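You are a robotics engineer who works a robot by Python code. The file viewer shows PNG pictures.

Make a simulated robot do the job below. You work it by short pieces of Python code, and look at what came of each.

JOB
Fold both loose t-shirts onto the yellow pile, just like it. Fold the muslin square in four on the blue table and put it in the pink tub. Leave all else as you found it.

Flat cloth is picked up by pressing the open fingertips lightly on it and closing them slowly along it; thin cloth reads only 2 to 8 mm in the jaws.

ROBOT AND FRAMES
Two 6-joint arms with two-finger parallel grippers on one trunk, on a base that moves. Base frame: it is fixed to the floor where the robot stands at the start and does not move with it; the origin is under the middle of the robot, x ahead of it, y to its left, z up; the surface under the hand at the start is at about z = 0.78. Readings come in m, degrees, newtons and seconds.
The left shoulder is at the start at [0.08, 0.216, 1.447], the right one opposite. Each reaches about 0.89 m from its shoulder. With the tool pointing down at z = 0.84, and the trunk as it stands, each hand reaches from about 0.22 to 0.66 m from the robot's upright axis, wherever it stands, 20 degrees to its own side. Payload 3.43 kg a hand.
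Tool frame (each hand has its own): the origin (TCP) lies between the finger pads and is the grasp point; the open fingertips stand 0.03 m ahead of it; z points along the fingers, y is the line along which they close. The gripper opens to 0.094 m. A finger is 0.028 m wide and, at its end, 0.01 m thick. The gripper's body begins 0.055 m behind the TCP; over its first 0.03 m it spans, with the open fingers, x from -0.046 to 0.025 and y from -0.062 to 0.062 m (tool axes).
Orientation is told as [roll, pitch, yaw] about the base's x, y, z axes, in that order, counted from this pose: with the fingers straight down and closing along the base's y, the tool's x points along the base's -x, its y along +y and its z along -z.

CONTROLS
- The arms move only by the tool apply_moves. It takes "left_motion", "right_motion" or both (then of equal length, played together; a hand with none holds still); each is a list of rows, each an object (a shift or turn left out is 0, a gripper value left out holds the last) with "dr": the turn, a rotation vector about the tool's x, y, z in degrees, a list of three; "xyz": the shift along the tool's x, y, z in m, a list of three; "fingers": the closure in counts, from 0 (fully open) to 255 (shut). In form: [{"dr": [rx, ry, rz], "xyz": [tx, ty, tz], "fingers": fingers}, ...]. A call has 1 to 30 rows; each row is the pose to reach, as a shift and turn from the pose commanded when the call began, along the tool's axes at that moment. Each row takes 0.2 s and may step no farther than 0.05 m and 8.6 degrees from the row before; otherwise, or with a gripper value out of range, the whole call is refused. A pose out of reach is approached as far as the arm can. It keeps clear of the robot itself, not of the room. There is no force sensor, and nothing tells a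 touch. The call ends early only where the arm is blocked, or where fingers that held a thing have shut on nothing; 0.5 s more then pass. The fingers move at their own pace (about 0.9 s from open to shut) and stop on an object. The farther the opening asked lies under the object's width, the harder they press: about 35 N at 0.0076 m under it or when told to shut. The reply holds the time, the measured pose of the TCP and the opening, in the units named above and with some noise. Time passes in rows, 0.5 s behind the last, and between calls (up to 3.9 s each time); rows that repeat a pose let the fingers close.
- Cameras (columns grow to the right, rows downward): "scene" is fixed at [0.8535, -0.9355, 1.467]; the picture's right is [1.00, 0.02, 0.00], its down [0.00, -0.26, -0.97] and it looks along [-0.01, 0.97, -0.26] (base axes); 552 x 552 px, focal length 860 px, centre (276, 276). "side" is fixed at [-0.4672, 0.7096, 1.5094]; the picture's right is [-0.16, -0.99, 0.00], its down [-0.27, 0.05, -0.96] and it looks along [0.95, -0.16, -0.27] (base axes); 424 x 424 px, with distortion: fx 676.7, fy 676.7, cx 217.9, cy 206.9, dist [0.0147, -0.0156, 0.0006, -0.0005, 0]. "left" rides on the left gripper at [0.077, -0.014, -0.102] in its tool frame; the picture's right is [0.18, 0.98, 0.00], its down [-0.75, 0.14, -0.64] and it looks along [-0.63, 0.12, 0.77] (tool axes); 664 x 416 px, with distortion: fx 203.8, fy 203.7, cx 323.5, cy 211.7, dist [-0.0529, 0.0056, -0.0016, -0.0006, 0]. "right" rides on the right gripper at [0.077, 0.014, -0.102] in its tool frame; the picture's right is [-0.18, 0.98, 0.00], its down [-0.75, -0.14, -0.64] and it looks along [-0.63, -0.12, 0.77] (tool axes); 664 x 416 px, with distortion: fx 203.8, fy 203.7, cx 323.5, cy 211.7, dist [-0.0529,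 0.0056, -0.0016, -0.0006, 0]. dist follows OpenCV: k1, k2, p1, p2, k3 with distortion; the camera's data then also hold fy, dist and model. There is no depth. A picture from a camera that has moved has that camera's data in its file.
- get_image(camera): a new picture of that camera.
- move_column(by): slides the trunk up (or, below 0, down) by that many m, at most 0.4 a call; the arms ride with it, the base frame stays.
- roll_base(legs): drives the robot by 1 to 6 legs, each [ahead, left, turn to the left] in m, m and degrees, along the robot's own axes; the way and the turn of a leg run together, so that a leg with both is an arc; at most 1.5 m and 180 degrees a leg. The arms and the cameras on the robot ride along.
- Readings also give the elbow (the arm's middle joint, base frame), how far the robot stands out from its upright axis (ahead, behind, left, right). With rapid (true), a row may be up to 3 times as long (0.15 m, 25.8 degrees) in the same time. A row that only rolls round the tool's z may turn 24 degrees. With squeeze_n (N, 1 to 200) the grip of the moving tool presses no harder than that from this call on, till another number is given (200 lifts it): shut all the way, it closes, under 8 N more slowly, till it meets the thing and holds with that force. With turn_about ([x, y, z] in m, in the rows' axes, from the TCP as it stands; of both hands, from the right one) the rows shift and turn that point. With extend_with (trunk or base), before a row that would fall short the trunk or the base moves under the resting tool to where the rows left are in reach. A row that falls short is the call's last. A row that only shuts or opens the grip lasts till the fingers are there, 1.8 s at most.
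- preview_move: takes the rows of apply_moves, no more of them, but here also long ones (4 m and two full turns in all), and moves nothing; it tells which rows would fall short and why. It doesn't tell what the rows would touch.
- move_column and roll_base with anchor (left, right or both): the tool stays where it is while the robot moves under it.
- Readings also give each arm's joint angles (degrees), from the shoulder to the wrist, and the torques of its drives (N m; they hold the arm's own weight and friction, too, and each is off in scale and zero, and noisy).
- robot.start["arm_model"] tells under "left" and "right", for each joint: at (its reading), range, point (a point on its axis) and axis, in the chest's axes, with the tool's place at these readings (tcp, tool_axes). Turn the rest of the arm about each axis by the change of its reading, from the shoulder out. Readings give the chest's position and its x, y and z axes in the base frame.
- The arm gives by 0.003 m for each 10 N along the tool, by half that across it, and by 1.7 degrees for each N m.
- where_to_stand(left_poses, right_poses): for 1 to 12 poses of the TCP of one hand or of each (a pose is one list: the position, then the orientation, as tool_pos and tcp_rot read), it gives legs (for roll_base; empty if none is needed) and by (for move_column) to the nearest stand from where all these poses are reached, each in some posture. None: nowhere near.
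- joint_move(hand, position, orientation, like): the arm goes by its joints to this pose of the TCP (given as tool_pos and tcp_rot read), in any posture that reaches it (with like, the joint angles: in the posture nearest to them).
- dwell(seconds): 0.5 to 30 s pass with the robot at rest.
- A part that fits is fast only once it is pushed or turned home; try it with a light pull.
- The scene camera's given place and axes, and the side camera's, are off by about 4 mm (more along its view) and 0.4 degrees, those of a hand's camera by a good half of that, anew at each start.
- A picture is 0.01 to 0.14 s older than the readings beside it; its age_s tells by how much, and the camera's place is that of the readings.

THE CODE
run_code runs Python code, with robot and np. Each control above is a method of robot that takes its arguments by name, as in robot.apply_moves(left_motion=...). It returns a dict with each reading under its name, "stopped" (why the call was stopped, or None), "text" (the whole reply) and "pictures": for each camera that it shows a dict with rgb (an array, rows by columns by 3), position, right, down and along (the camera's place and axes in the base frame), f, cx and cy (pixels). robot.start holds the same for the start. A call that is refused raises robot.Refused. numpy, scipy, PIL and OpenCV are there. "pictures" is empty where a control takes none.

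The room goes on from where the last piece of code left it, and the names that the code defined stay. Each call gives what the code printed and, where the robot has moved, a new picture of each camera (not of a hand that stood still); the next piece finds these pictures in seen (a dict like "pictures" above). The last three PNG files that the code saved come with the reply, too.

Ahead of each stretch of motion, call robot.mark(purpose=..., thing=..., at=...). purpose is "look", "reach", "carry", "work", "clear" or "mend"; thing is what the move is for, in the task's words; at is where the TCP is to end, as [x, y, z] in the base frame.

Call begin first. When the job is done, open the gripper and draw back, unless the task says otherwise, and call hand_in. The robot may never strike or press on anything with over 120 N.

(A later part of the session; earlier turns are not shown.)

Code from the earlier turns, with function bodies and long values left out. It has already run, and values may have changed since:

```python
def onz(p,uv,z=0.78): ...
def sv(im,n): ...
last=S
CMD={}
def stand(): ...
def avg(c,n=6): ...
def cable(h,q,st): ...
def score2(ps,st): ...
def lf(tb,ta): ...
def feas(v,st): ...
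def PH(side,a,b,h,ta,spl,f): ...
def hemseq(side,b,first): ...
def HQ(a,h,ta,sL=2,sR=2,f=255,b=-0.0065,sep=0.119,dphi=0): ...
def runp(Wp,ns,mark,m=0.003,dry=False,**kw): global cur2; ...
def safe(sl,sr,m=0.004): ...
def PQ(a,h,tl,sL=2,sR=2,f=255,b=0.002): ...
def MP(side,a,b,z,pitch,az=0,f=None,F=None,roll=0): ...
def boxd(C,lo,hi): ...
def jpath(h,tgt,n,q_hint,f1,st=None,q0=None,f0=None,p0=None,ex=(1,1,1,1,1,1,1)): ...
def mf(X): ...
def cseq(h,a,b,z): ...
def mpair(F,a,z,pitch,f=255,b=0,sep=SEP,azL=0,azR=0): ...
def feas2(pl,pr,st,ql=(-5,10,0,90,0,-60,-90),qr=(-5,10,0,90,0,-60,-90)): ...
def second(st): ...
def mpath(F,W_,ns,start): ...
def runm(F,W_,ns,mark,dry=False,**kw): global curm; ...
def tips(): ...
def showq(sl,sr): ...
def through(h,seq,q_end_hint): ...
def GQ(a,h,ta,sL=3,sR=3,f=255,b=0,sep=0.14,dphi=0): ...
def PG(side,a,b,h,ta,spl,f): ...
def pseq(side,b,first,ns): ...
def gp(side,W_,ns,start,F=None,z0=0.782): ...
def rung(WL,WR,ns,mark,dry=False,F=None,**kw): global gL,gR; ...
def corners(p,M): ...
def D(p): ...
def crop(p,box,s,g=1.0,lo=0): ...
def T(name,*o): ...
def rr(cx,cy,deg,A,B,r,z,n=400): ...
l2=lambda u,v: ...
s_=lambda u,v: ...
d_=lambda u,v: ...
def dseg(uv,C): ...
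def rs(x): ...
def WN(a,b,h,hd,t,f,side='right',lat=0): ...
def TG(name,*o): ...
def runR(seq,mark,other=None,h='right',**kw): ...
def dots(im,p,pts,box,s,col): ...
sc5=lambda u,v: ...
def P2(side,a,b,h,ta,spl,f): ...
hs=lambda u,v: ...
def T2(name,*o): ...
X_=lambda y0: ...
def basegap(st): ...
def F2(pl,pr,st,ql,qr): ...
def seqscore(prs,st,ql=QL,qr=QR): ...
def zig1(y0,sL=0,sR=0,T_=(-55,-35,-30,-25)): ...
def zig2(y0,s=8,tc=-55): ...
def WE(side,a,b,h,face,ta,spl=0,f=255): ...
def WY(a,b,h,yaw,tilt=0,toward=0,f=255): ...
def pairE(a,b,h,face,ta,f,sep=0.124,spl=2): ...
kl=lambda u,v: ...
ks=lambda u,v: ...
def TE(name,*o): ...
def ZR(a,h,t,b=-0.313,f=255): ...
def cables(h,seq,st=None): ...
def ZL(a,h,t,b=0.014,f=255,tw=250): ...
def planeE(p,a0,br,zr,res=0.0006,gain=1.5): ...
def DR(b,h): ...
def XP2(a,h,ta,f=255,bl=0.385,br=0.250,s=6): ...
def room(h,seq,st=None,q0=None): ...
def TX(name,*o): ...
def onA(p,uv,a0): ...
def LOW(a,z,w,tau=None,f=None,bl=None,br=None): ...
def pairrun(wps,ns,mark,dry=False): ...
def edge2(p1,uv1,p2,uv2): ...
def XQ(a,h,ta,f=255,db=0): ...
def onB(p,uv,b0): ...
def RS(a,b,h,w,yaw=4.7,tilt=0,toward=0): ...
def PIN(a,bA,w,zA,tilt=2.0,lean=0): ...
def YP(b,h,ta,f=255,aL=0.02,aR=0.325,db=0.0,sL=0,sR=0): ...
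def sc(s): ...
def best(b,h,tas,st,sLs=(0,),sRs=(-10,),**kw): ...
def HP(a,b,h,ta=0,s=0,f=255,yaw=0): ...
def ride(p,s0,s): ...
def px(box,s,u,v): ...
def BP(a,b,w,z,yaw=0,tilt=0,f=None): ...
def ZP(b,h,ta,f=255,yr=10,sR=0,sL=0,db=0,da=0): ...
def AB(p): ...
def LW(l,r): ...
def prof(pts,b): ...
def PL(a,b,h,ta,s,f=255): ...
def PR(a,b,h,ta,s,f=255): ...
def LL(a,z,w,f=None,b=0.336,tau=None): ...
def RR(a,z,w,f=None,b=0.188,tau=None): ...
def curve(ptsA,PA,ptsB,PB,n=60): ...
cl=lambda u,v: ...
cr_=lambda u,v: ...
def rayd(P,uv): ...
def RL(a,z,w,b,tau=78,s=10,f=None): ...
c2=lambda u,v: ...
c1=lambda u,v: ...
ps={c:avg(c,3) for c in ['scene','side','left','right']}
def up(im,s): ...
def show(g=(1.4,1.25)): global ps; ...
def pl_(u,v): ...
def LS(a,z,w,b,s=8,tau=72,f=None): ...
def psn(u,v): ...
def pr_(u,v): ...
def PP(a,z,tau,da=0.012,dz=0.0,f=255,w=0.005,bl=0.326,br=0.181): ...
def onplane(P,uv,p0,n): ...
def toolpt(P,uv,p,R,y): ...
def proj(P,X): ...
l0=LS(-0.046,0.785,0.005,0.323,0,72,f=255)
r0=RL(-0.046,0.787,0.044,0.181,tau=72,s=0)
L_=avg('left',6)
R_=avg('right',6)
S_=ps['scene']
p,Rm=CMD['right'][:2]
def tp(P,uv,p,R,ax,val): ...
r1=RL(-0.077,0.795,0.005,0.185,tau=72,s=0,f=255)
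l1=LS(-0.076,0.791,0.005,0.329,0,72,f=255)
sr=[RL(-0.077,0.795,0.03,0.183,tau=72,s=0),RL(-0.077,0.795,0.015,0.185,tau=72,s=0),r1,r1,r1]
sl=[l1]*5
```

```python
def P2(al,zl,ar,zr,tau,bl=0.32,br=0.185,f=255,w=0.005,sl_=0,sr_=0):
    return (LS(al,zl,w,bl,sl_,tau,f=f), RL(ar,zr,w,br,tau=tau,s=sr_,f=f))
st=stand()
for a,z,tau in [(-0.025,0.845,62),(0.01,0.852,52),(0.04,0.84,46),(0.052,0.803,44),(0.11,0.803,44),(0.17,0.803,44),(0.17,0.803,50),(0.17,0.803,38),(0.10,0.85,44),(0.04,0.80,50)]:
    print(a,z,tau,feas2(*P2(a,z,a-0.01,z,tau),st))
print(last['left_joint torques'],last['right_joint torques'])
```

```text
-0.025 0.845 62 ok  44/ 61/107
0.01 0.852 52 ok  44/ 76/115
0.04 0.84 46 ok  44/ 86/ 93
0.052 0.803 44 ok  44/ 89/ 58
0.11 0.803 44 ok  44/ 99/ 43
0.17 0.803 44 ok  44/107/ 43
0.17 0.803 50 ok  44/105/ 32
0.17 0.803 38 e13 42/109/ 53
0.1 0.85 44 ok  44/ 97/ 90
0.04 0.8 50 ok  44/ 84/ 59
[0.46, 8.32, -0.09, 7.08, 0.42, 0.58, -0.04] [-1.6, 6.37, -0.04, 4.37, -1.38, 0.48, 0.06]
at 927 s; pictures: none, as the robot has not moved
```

```python
wps=[P2(-0.030,0.842,-0.032,0.842,62,0.322),P2(0.010,0.850,0.004,0.850,52,0.321),P2(0.042,0.835,0.034,0.836,46,0.319),P2(0.052,0.812,0.042,0.815,44,0.318)]
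r=pairrun(wps,[3,3,3,3],'mend')
print(last['left_joint torques'],last['right_joint torques'])
for h in ('left','right'): print(np.round(np.array(last[h+'_tool_pos'])-CMD[h][0],4))
show()
```

```text
cable 0.123 0.056
left n 12 step 0.018 3.3 elbow z 0.91 qmin [  -9.   -0.    0.   77.   12.  -61. -125.] qmax [  -4.   24.    0.  101.   34.  -34. -104.] ok []
right n 12 step 0.017 3.3 elbow z 0.92 qmin [-41.   8.   0.  81. -63. -75. -43.] qmax [-27.  22.   0.  94. -32. -65. -17.] ok []
clearance 0.043 at 9 end 0.043
room 0.066
0.0051 0.0067 None
[0.27, 16.89, -0.1, 6.31, 0.16, 0.52, 0.02] [-0.91, 10.04, -0.03, 4.58, -0.58, 0.8, -0.04]
[-0.001  -0.0012  0.0006]
[-0.0003 -0.0008  0.0005]
0.0051 0.0067 None
at 934 s; pictures: scene, right, left, side, a_left.png, a_right.png, a_scene.png
```

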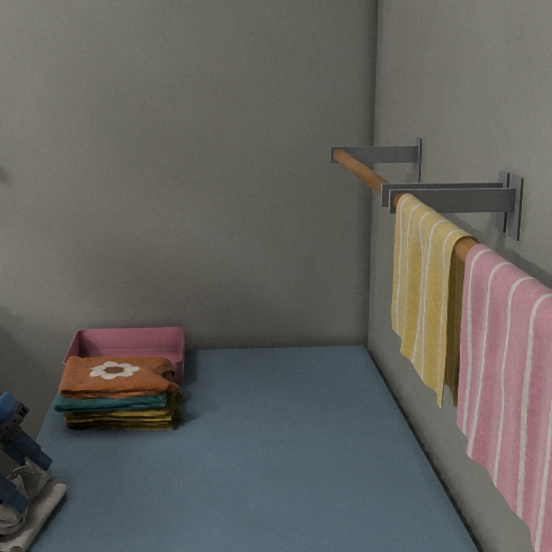

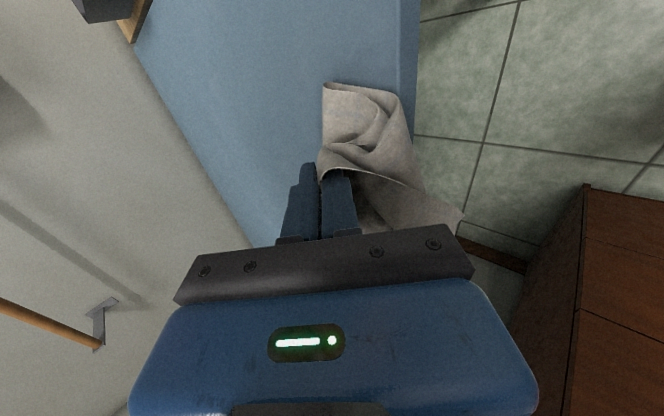

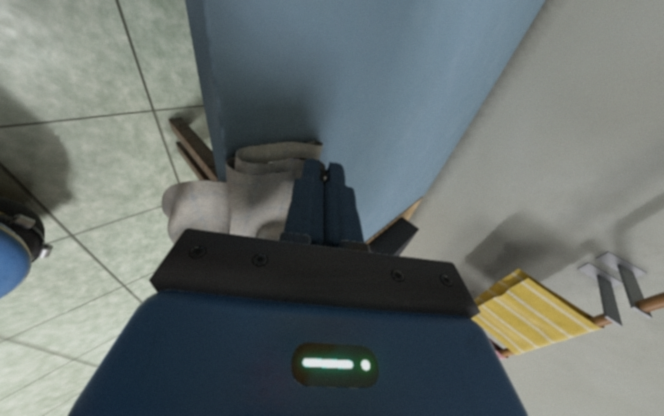

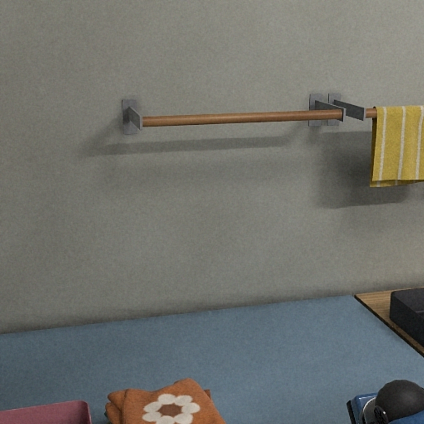

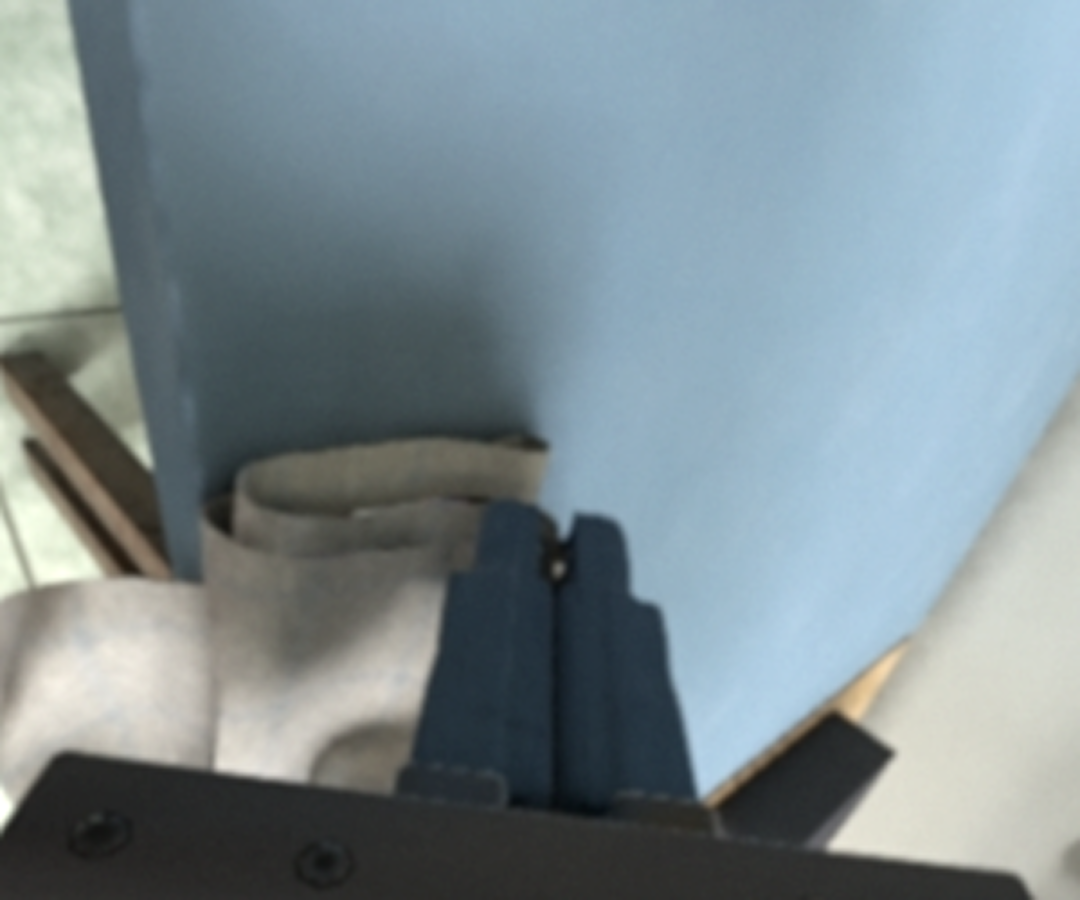

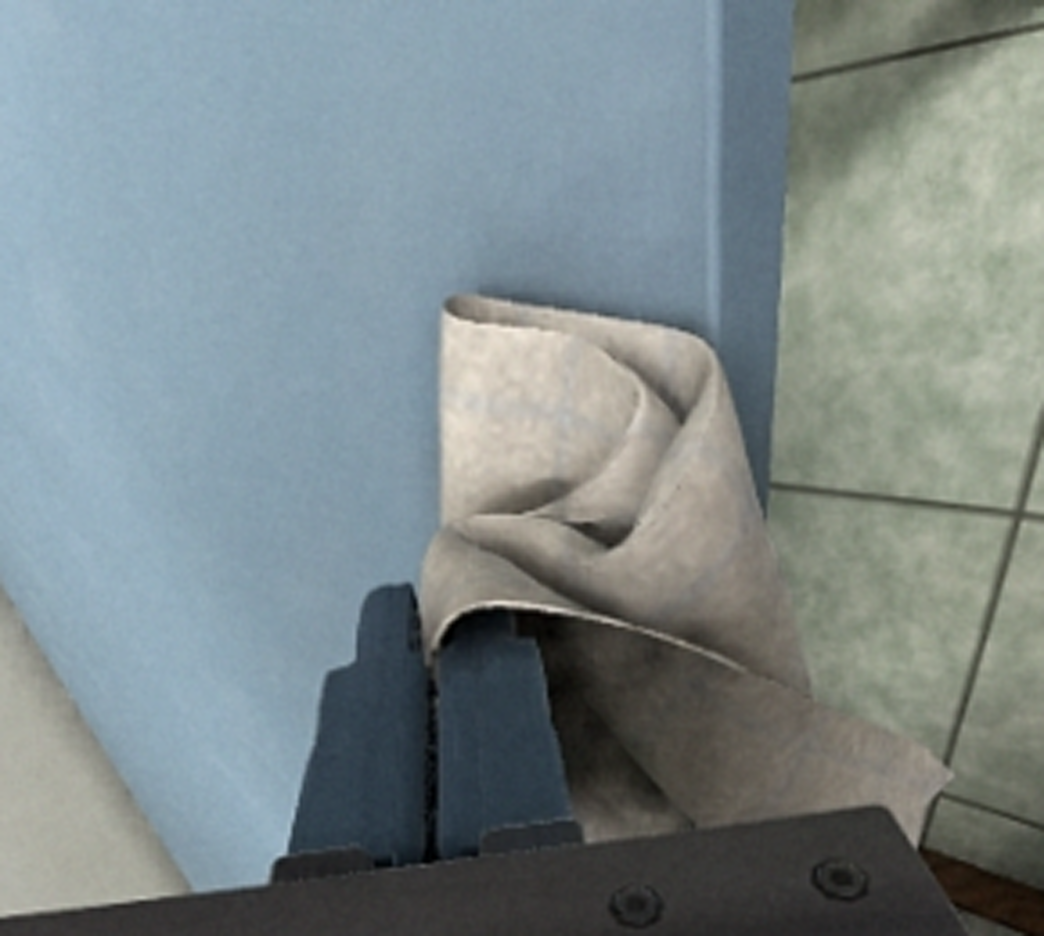

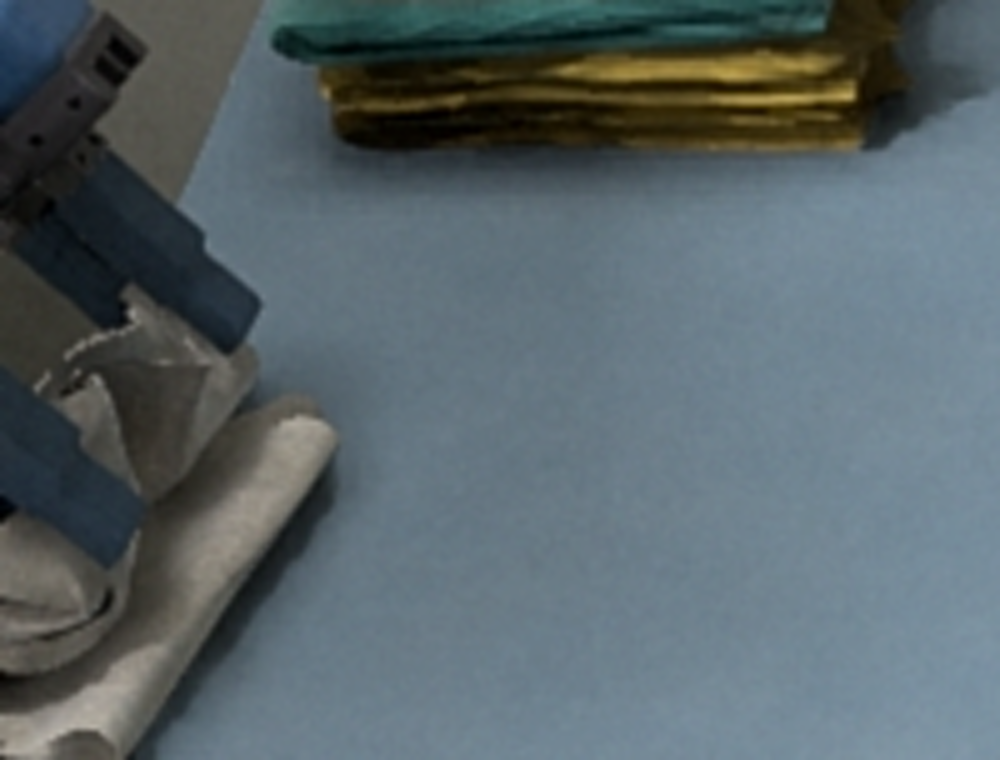

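```python
wps=[P2(0.052,0.805,0.042,0.808,44,0.309),P2(0.052,0.799,0.042,0.802,44,0.306)]
r=pairrun(wps,[2,2],'mend')
def lag():
    for h in ('left','right'): print(h,np.round(np.array(last[h+'_tool_pos'])-CMD[h][0],4),last[h+'_joint torques'])
lag()
show()
```

```text
cable 0.121 0.09
left n 4 step 0.007 0.0 elbow z 0.95 qmin [ -10.   24.    0.   76.   11.  -58. -104.] qmax [ -10.   24.    0.   77.   12.  -57. -103.] ok []
right n 4 step 0.004 0.0 elbow z 0.95 qmin [-27.  22.   0.  79. -32. -72. -42.] qmax [-27.  22.   0.  81. -32. -71. -41.] ok []
clearance 0.031 at 3 end 0.031
room 0.055
0.0051 0.0065 None
left [-0.0009 -0.0008  0.0005] [0.37, 16.27, -0.04, 6.68, 0.22, 0.62, -0.03]
right [-0.0003 -0.0003 -0.0002] [-1.31, 8.95, 0.53, 4.18, -0.63, 0.8, 0.01]
0.0051 0.0065 None
at 936 s; pictures: scene, right, left, side, a_left.png, a_right.png, a_scene.png
```

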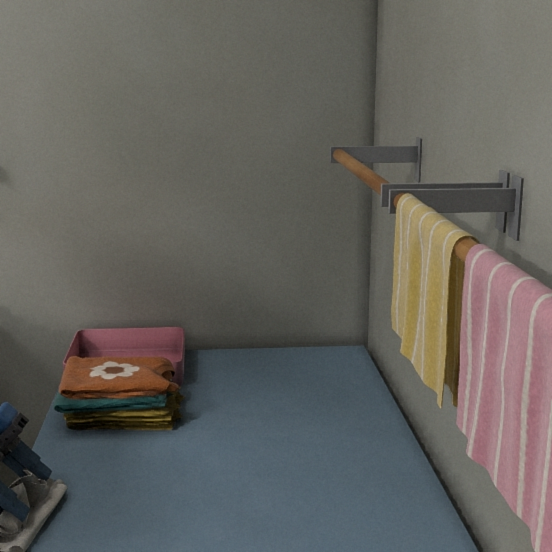

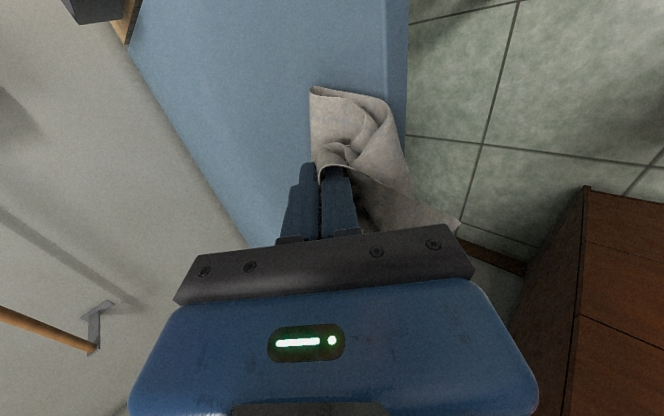

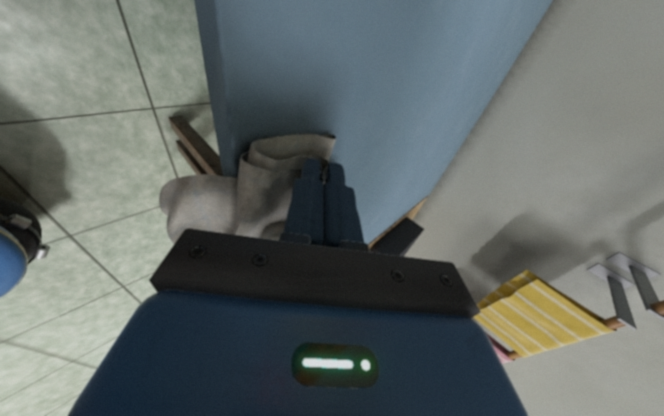

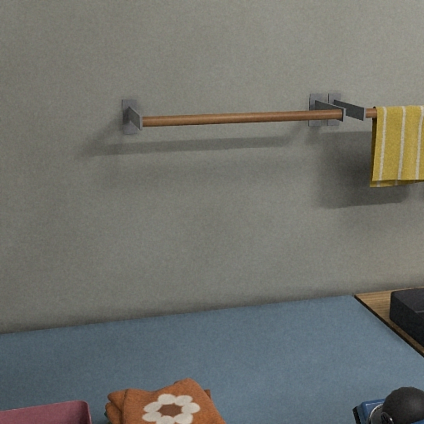

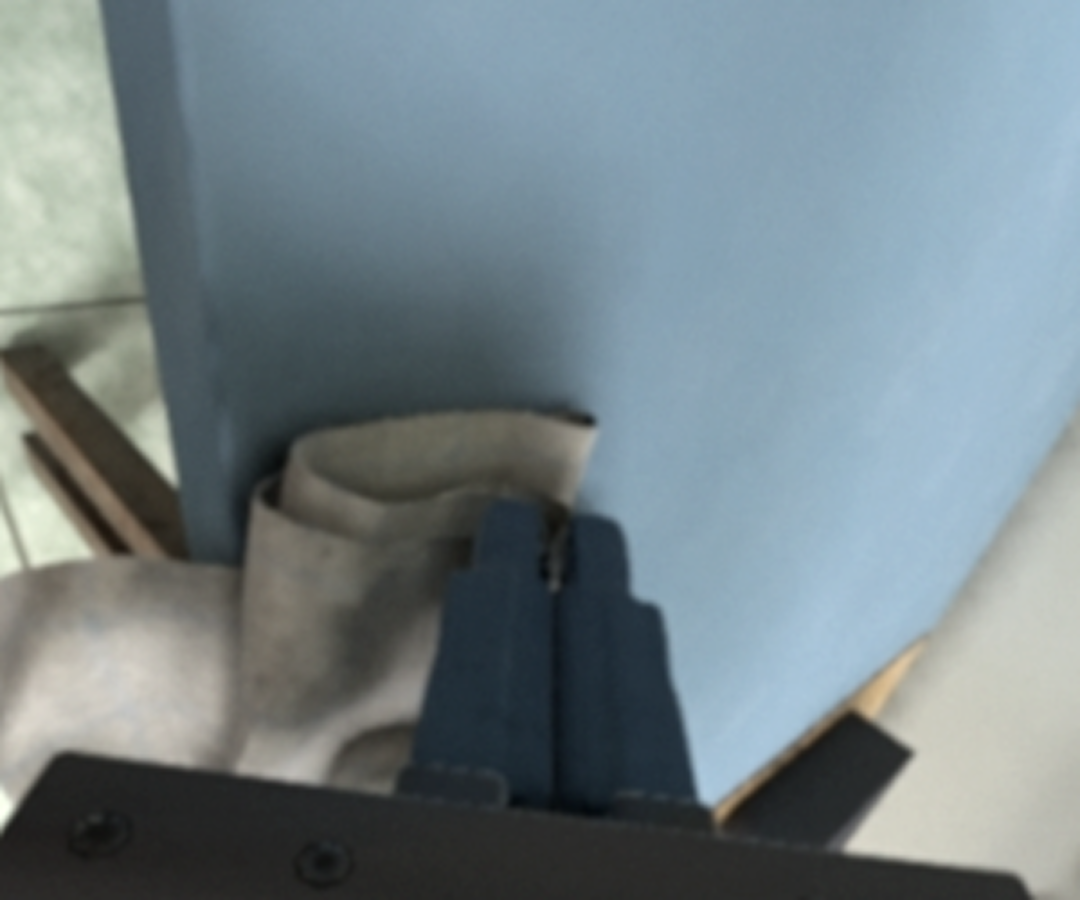

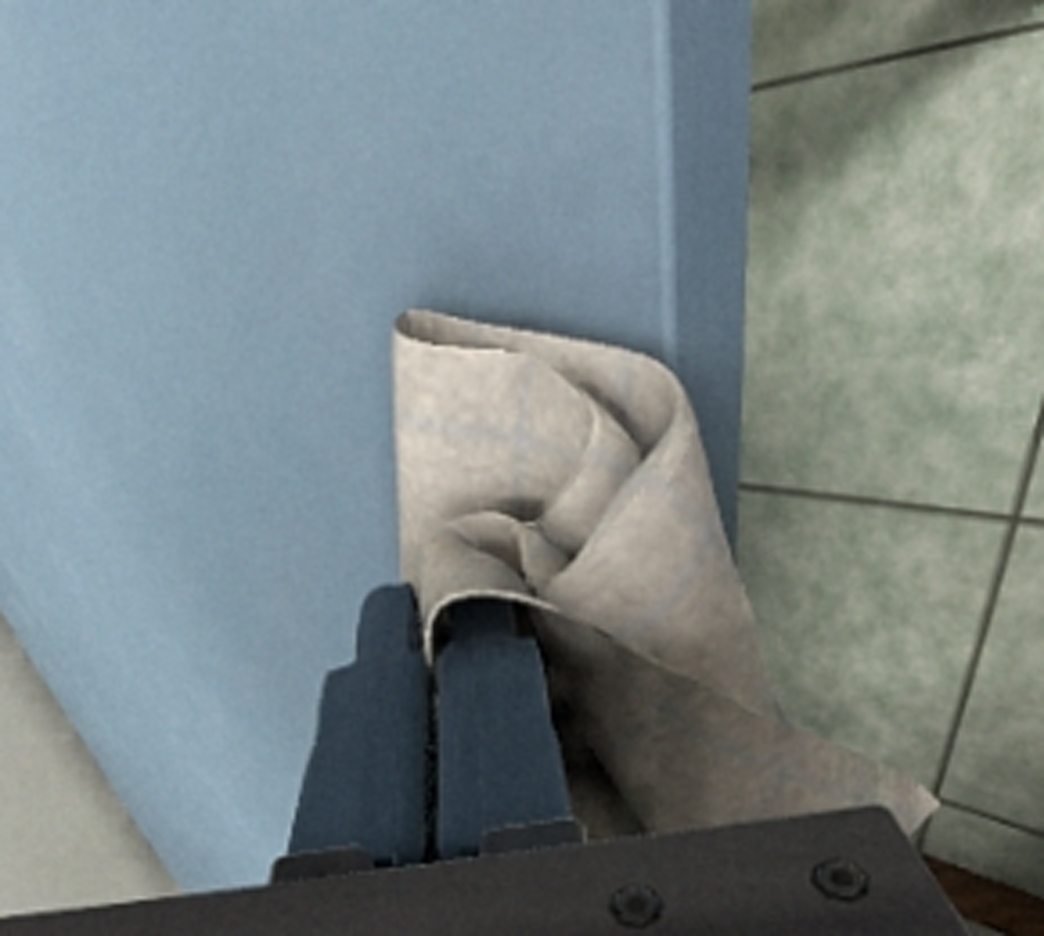

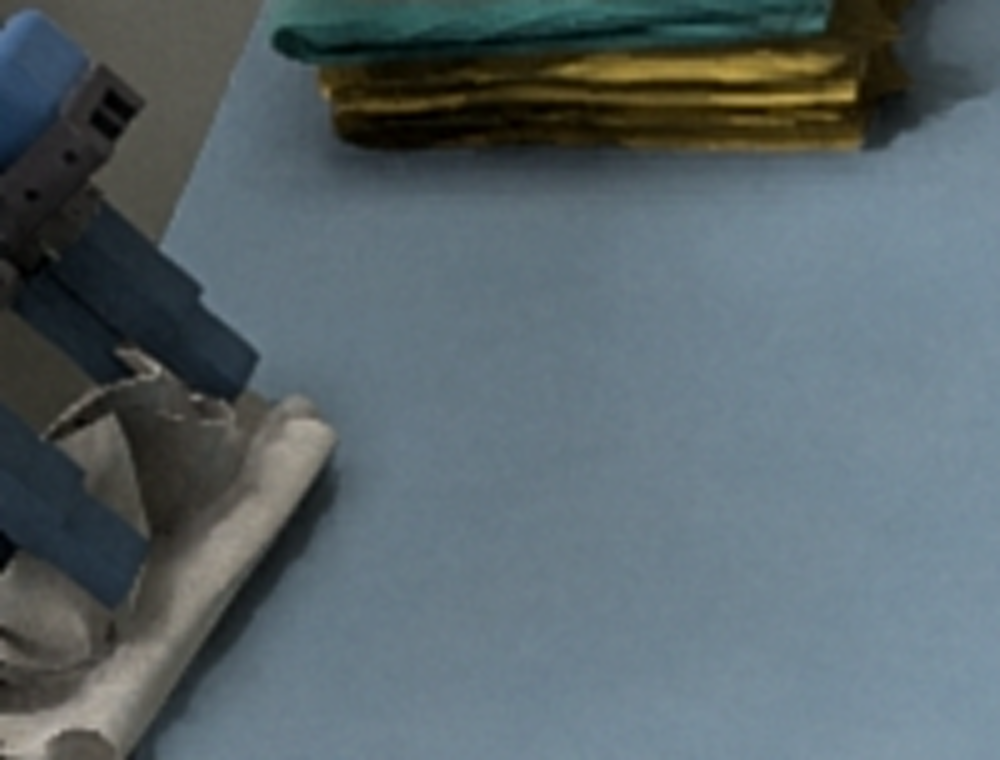

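```python
wps=[P2(0.053,0.796,0.043,0.798,44,0.306),P2(0.092,0.796,0.087,0.798,45,0.306)]
r=pairrun(wps,[1,4],'mend')
lag()
show()
```

```text
cable 0.119 0.09
left n 5 step 0.015 0.3 elbow z 0.95 qmin [ -11.   24.    0.   64.   11.  -56. -104.] qmax [ -10.   31.    0.   75.   12.  -51. -103.] ok []
right n 5 step 0.017 0.3 elbow z 0.95 qmin [-27.  22.   0.  70. -32. -70. -41.] qmax [-23.  27.   0.  79. -32. -65. -41.] ok []
clearance 0.031 at 0 end 0.031
room 0.035
0.0051 0.0065 None
left [-0.0014 -0.0007  0.001 ] [0.69, 18.17, -0.1, 6.81, 0.28, 0.62, -0.03]
right [-0.0003 -0.001   0.0004] [-1.75, 10.98, 0.43, 4.56, -0.79, 0.77, 0.08]
0.0051 0.0065 None
at 937 s; pictures: scene, right, left, side, a_left.png, a_right.png, a_scene.png
```

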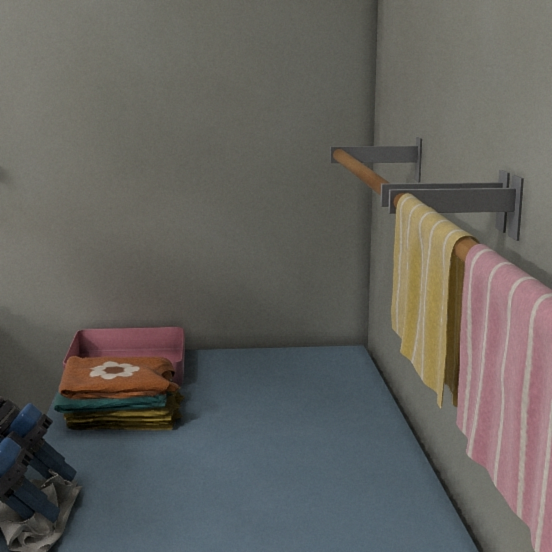

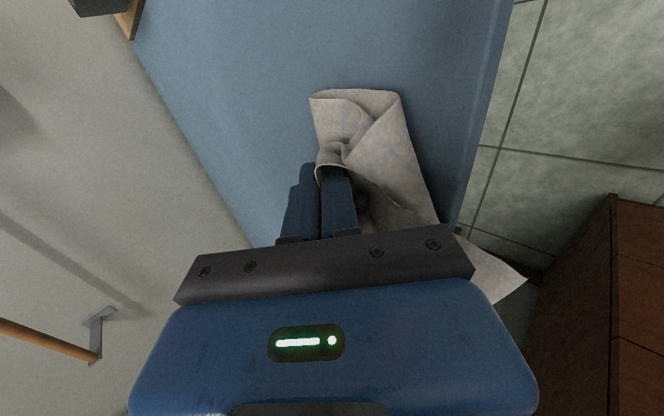

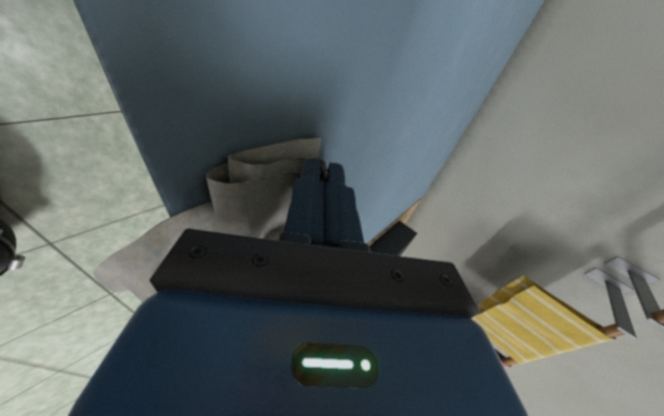

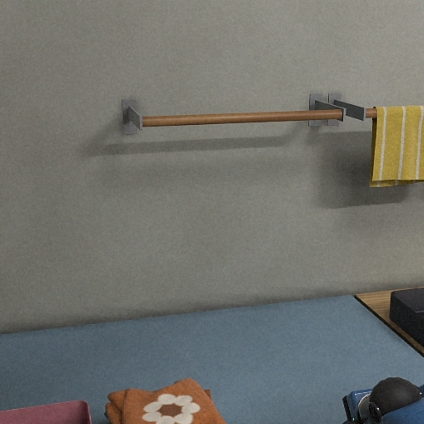

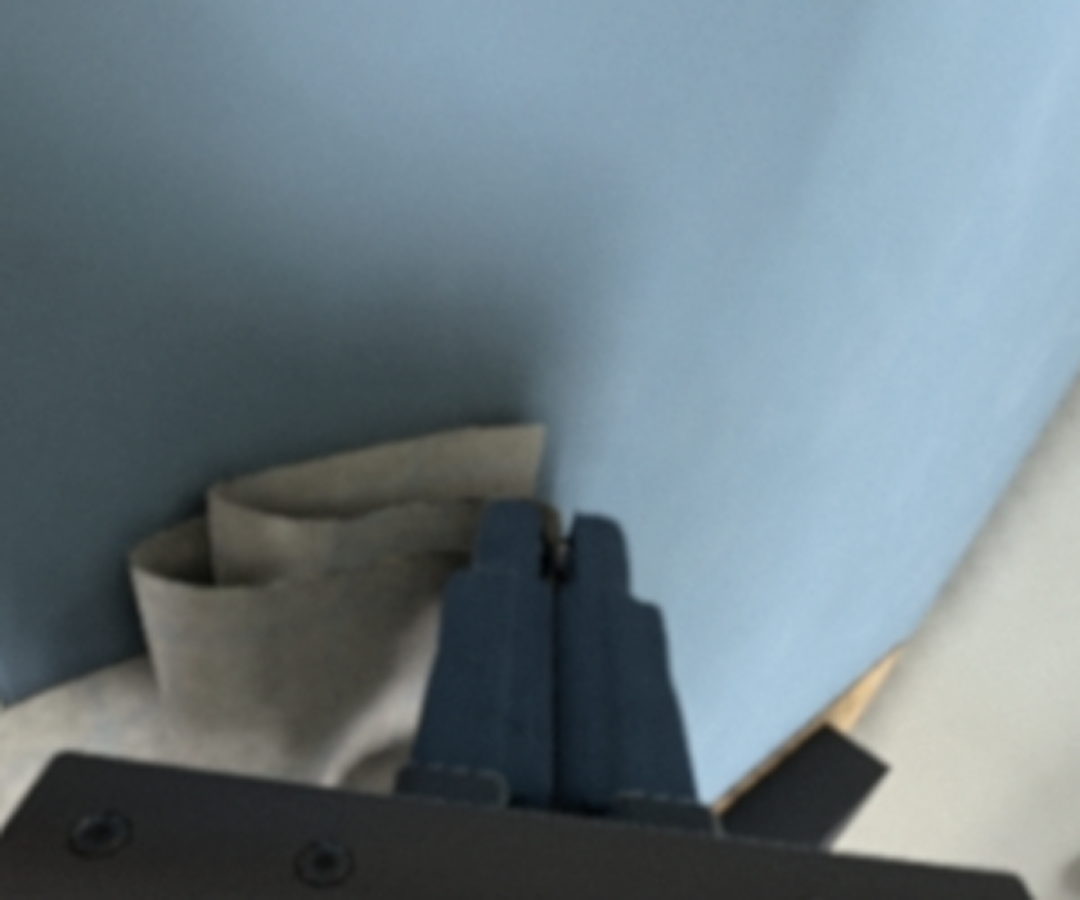

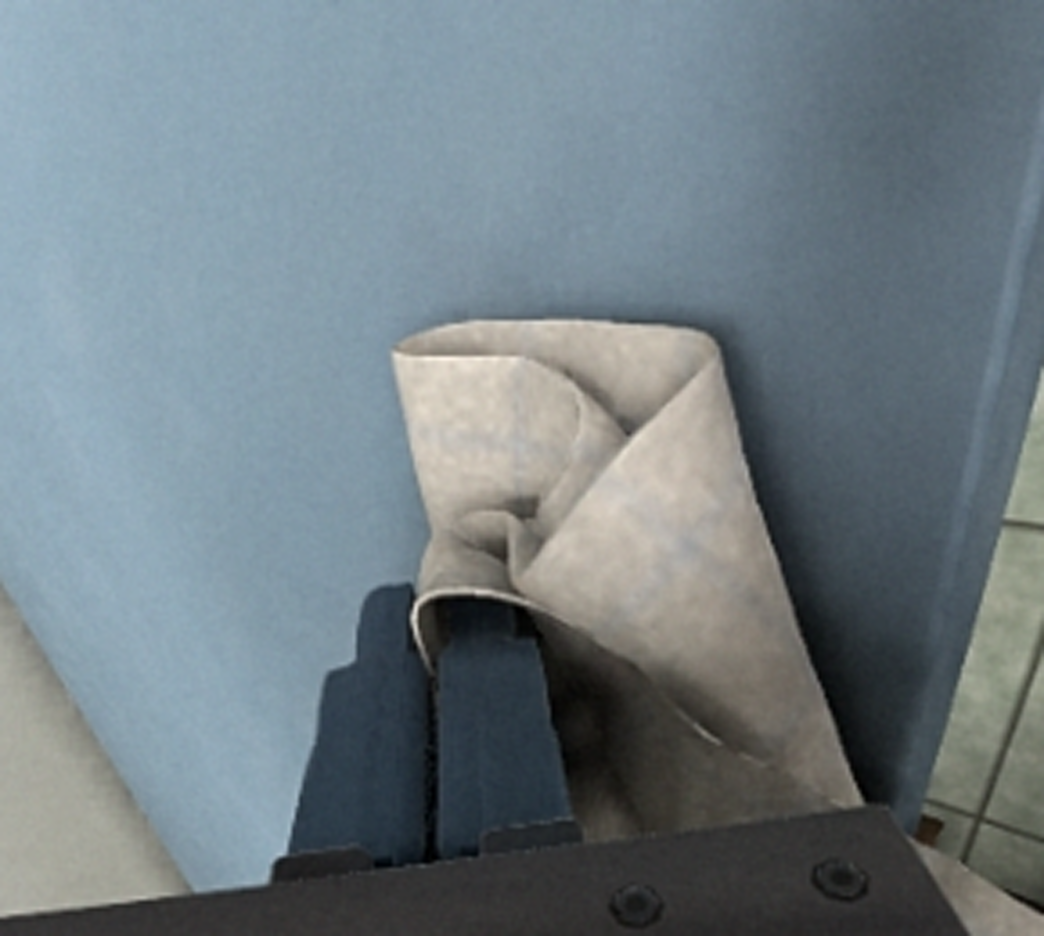

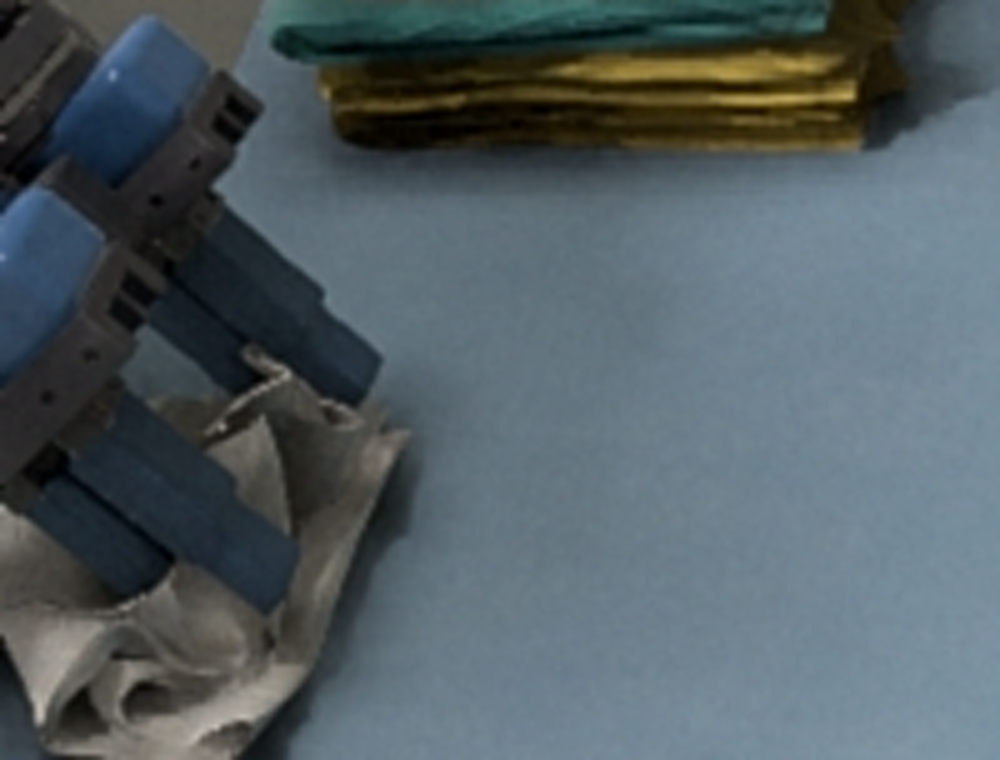

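```python
wps=[P2(0.091,0.792,0.086,0.793,45,0.305)]
r=pairrun(wps,[2],'mend')
lag()
show()
```

```text
cable 0.119 0.097
left n 2 step 0.002 0.0 elbow z 0.98 qmin [ -11.   30.    0.   63.   12.  -50. -104.] qmax [ -11.   30.    0.   64.   12.  -50. -104.] ok []
right n 2 step 0.003 0.0 elbow z 0.96 qmin [-23.  27.   0.  69. -33. -64. -41.] qmax [-23.  27.   0.  69. -32. -64. -41.] ok []
clearance 0.03 at 0 end 0.03
room 0.031
0.0051 0.0065 None
left [-0.001  -0.0008  0.0008] [0.36, 18.3, -0.09, 6.52, 0.23, 0.54, -0.03]
right [-0.0002 -0.0002  0.0006] [-1.25, 10.15, -0.12, 3.86, -0.48, 0.81, 0.1]
0.0051 0.0065 None
at 938 s; pictures: scene, right, left, side, a_left.png, a_right.png, a_scene.png
```

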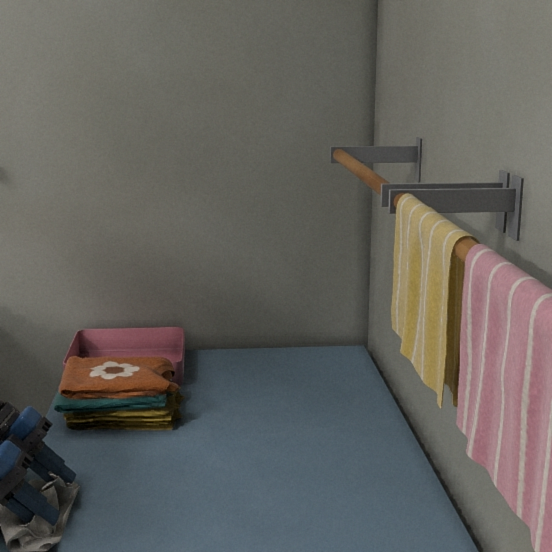

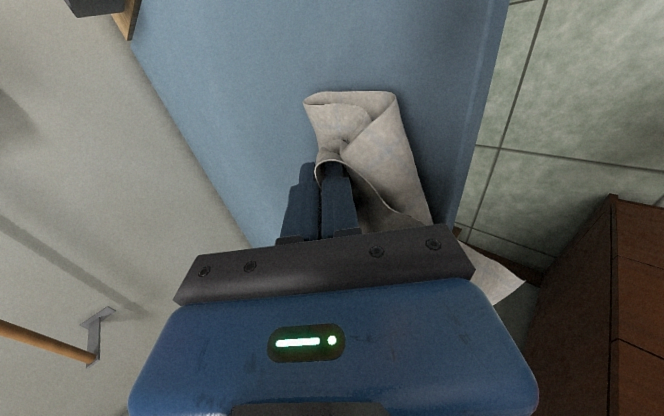

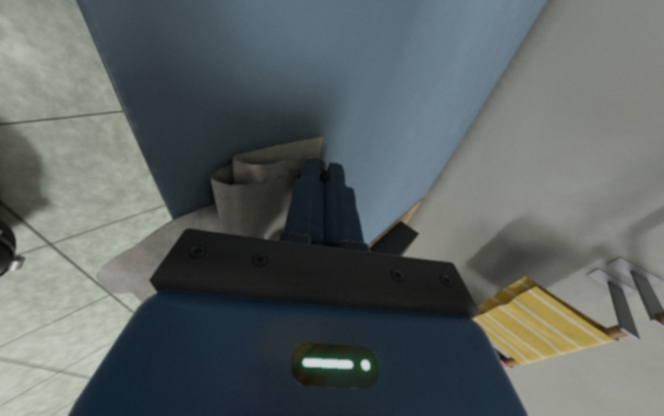

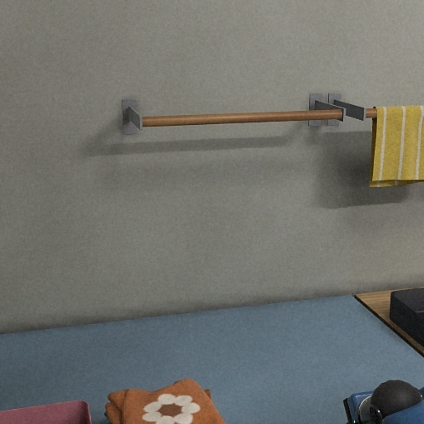

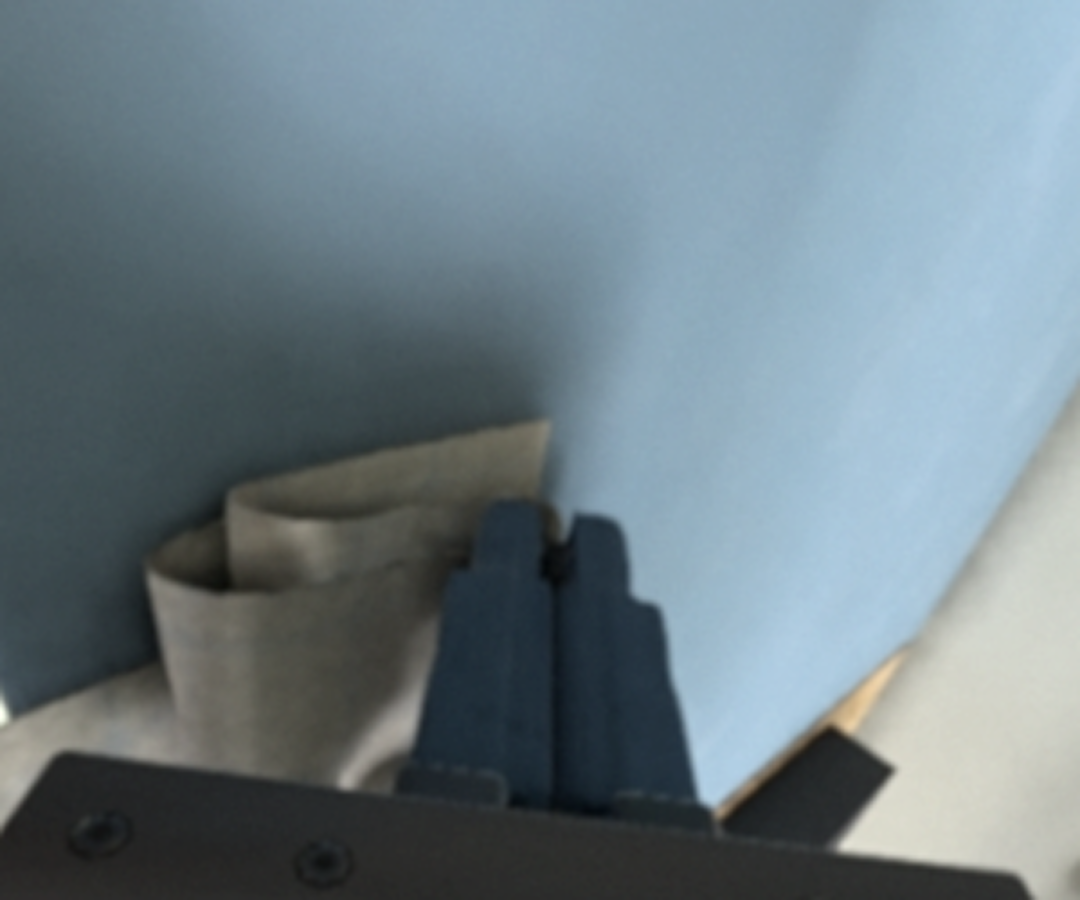

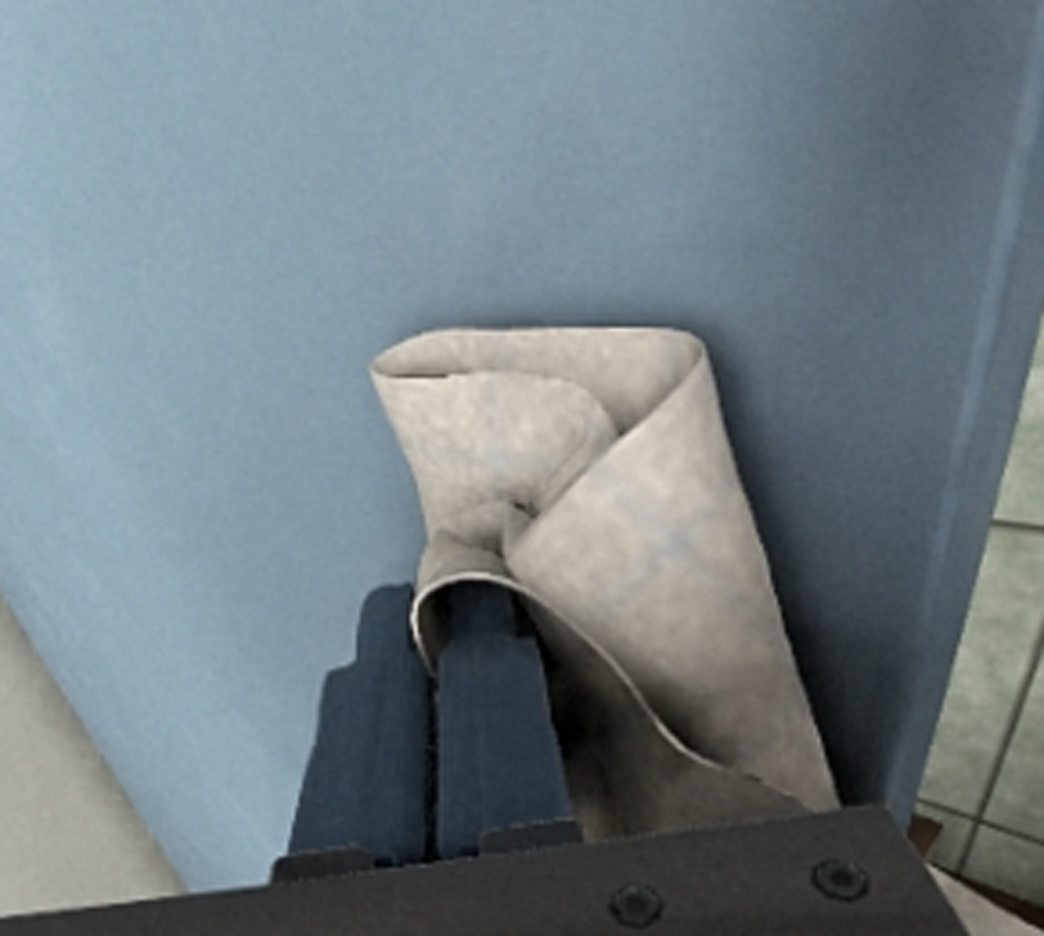

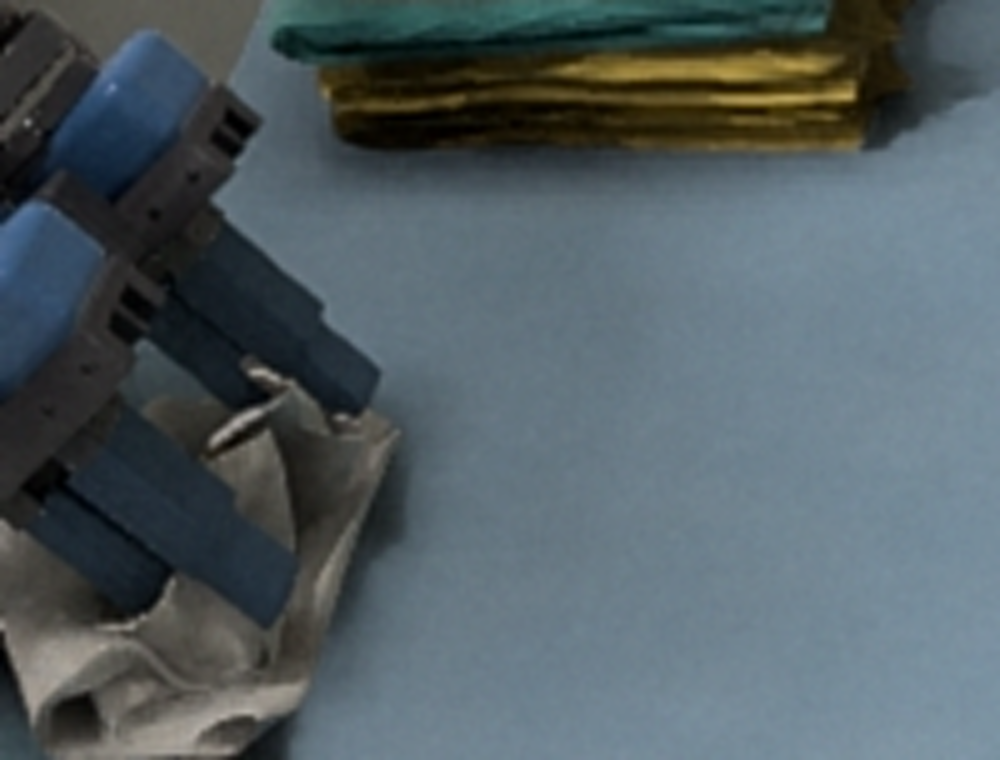

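```python
wps=[P2(0.090,0.7895,0.085,0.792,45,0.305),P2(0.125,0.7895,0.122,0.792,46,0.305)]
r=pairrun(wps,[2,4],'mend')
lag()
show()
```

```text
cable 0.119 0.097
left n 6 step 0.014 0.3 elbow z 0.98 qmin [ -12.   30.    0.   50.   12.  -50. -105.] qmax [ -11.   37.    0.   63.   13.  -43. -104.] ok []
right n 6 step 0.014 0.3 elbow z 0.96 qmin [-23.  27.   0.  60. -33. -64. -41.] qmax [-21.  32.   0.  69. -33. -59. -40.] ok []
clearance 0.03 at 0 end 0.03
room 0.026
0.0051 0.0065 None
left [-0.0012 -0.0007  0.0018] [0.57, 18.62, -0.1, 5.99, 0.12, 0.33, 0.01]
right [-0.0007 -0.001   0.0013] [-1.12, 10.61, 0.12, 3.92, -0.5, 0.57, -0.04]
0.0051 0.0065 None
at 940 s; pictures: scene, right, left, side, a_left.png, a_right.png, a_scene.png
```

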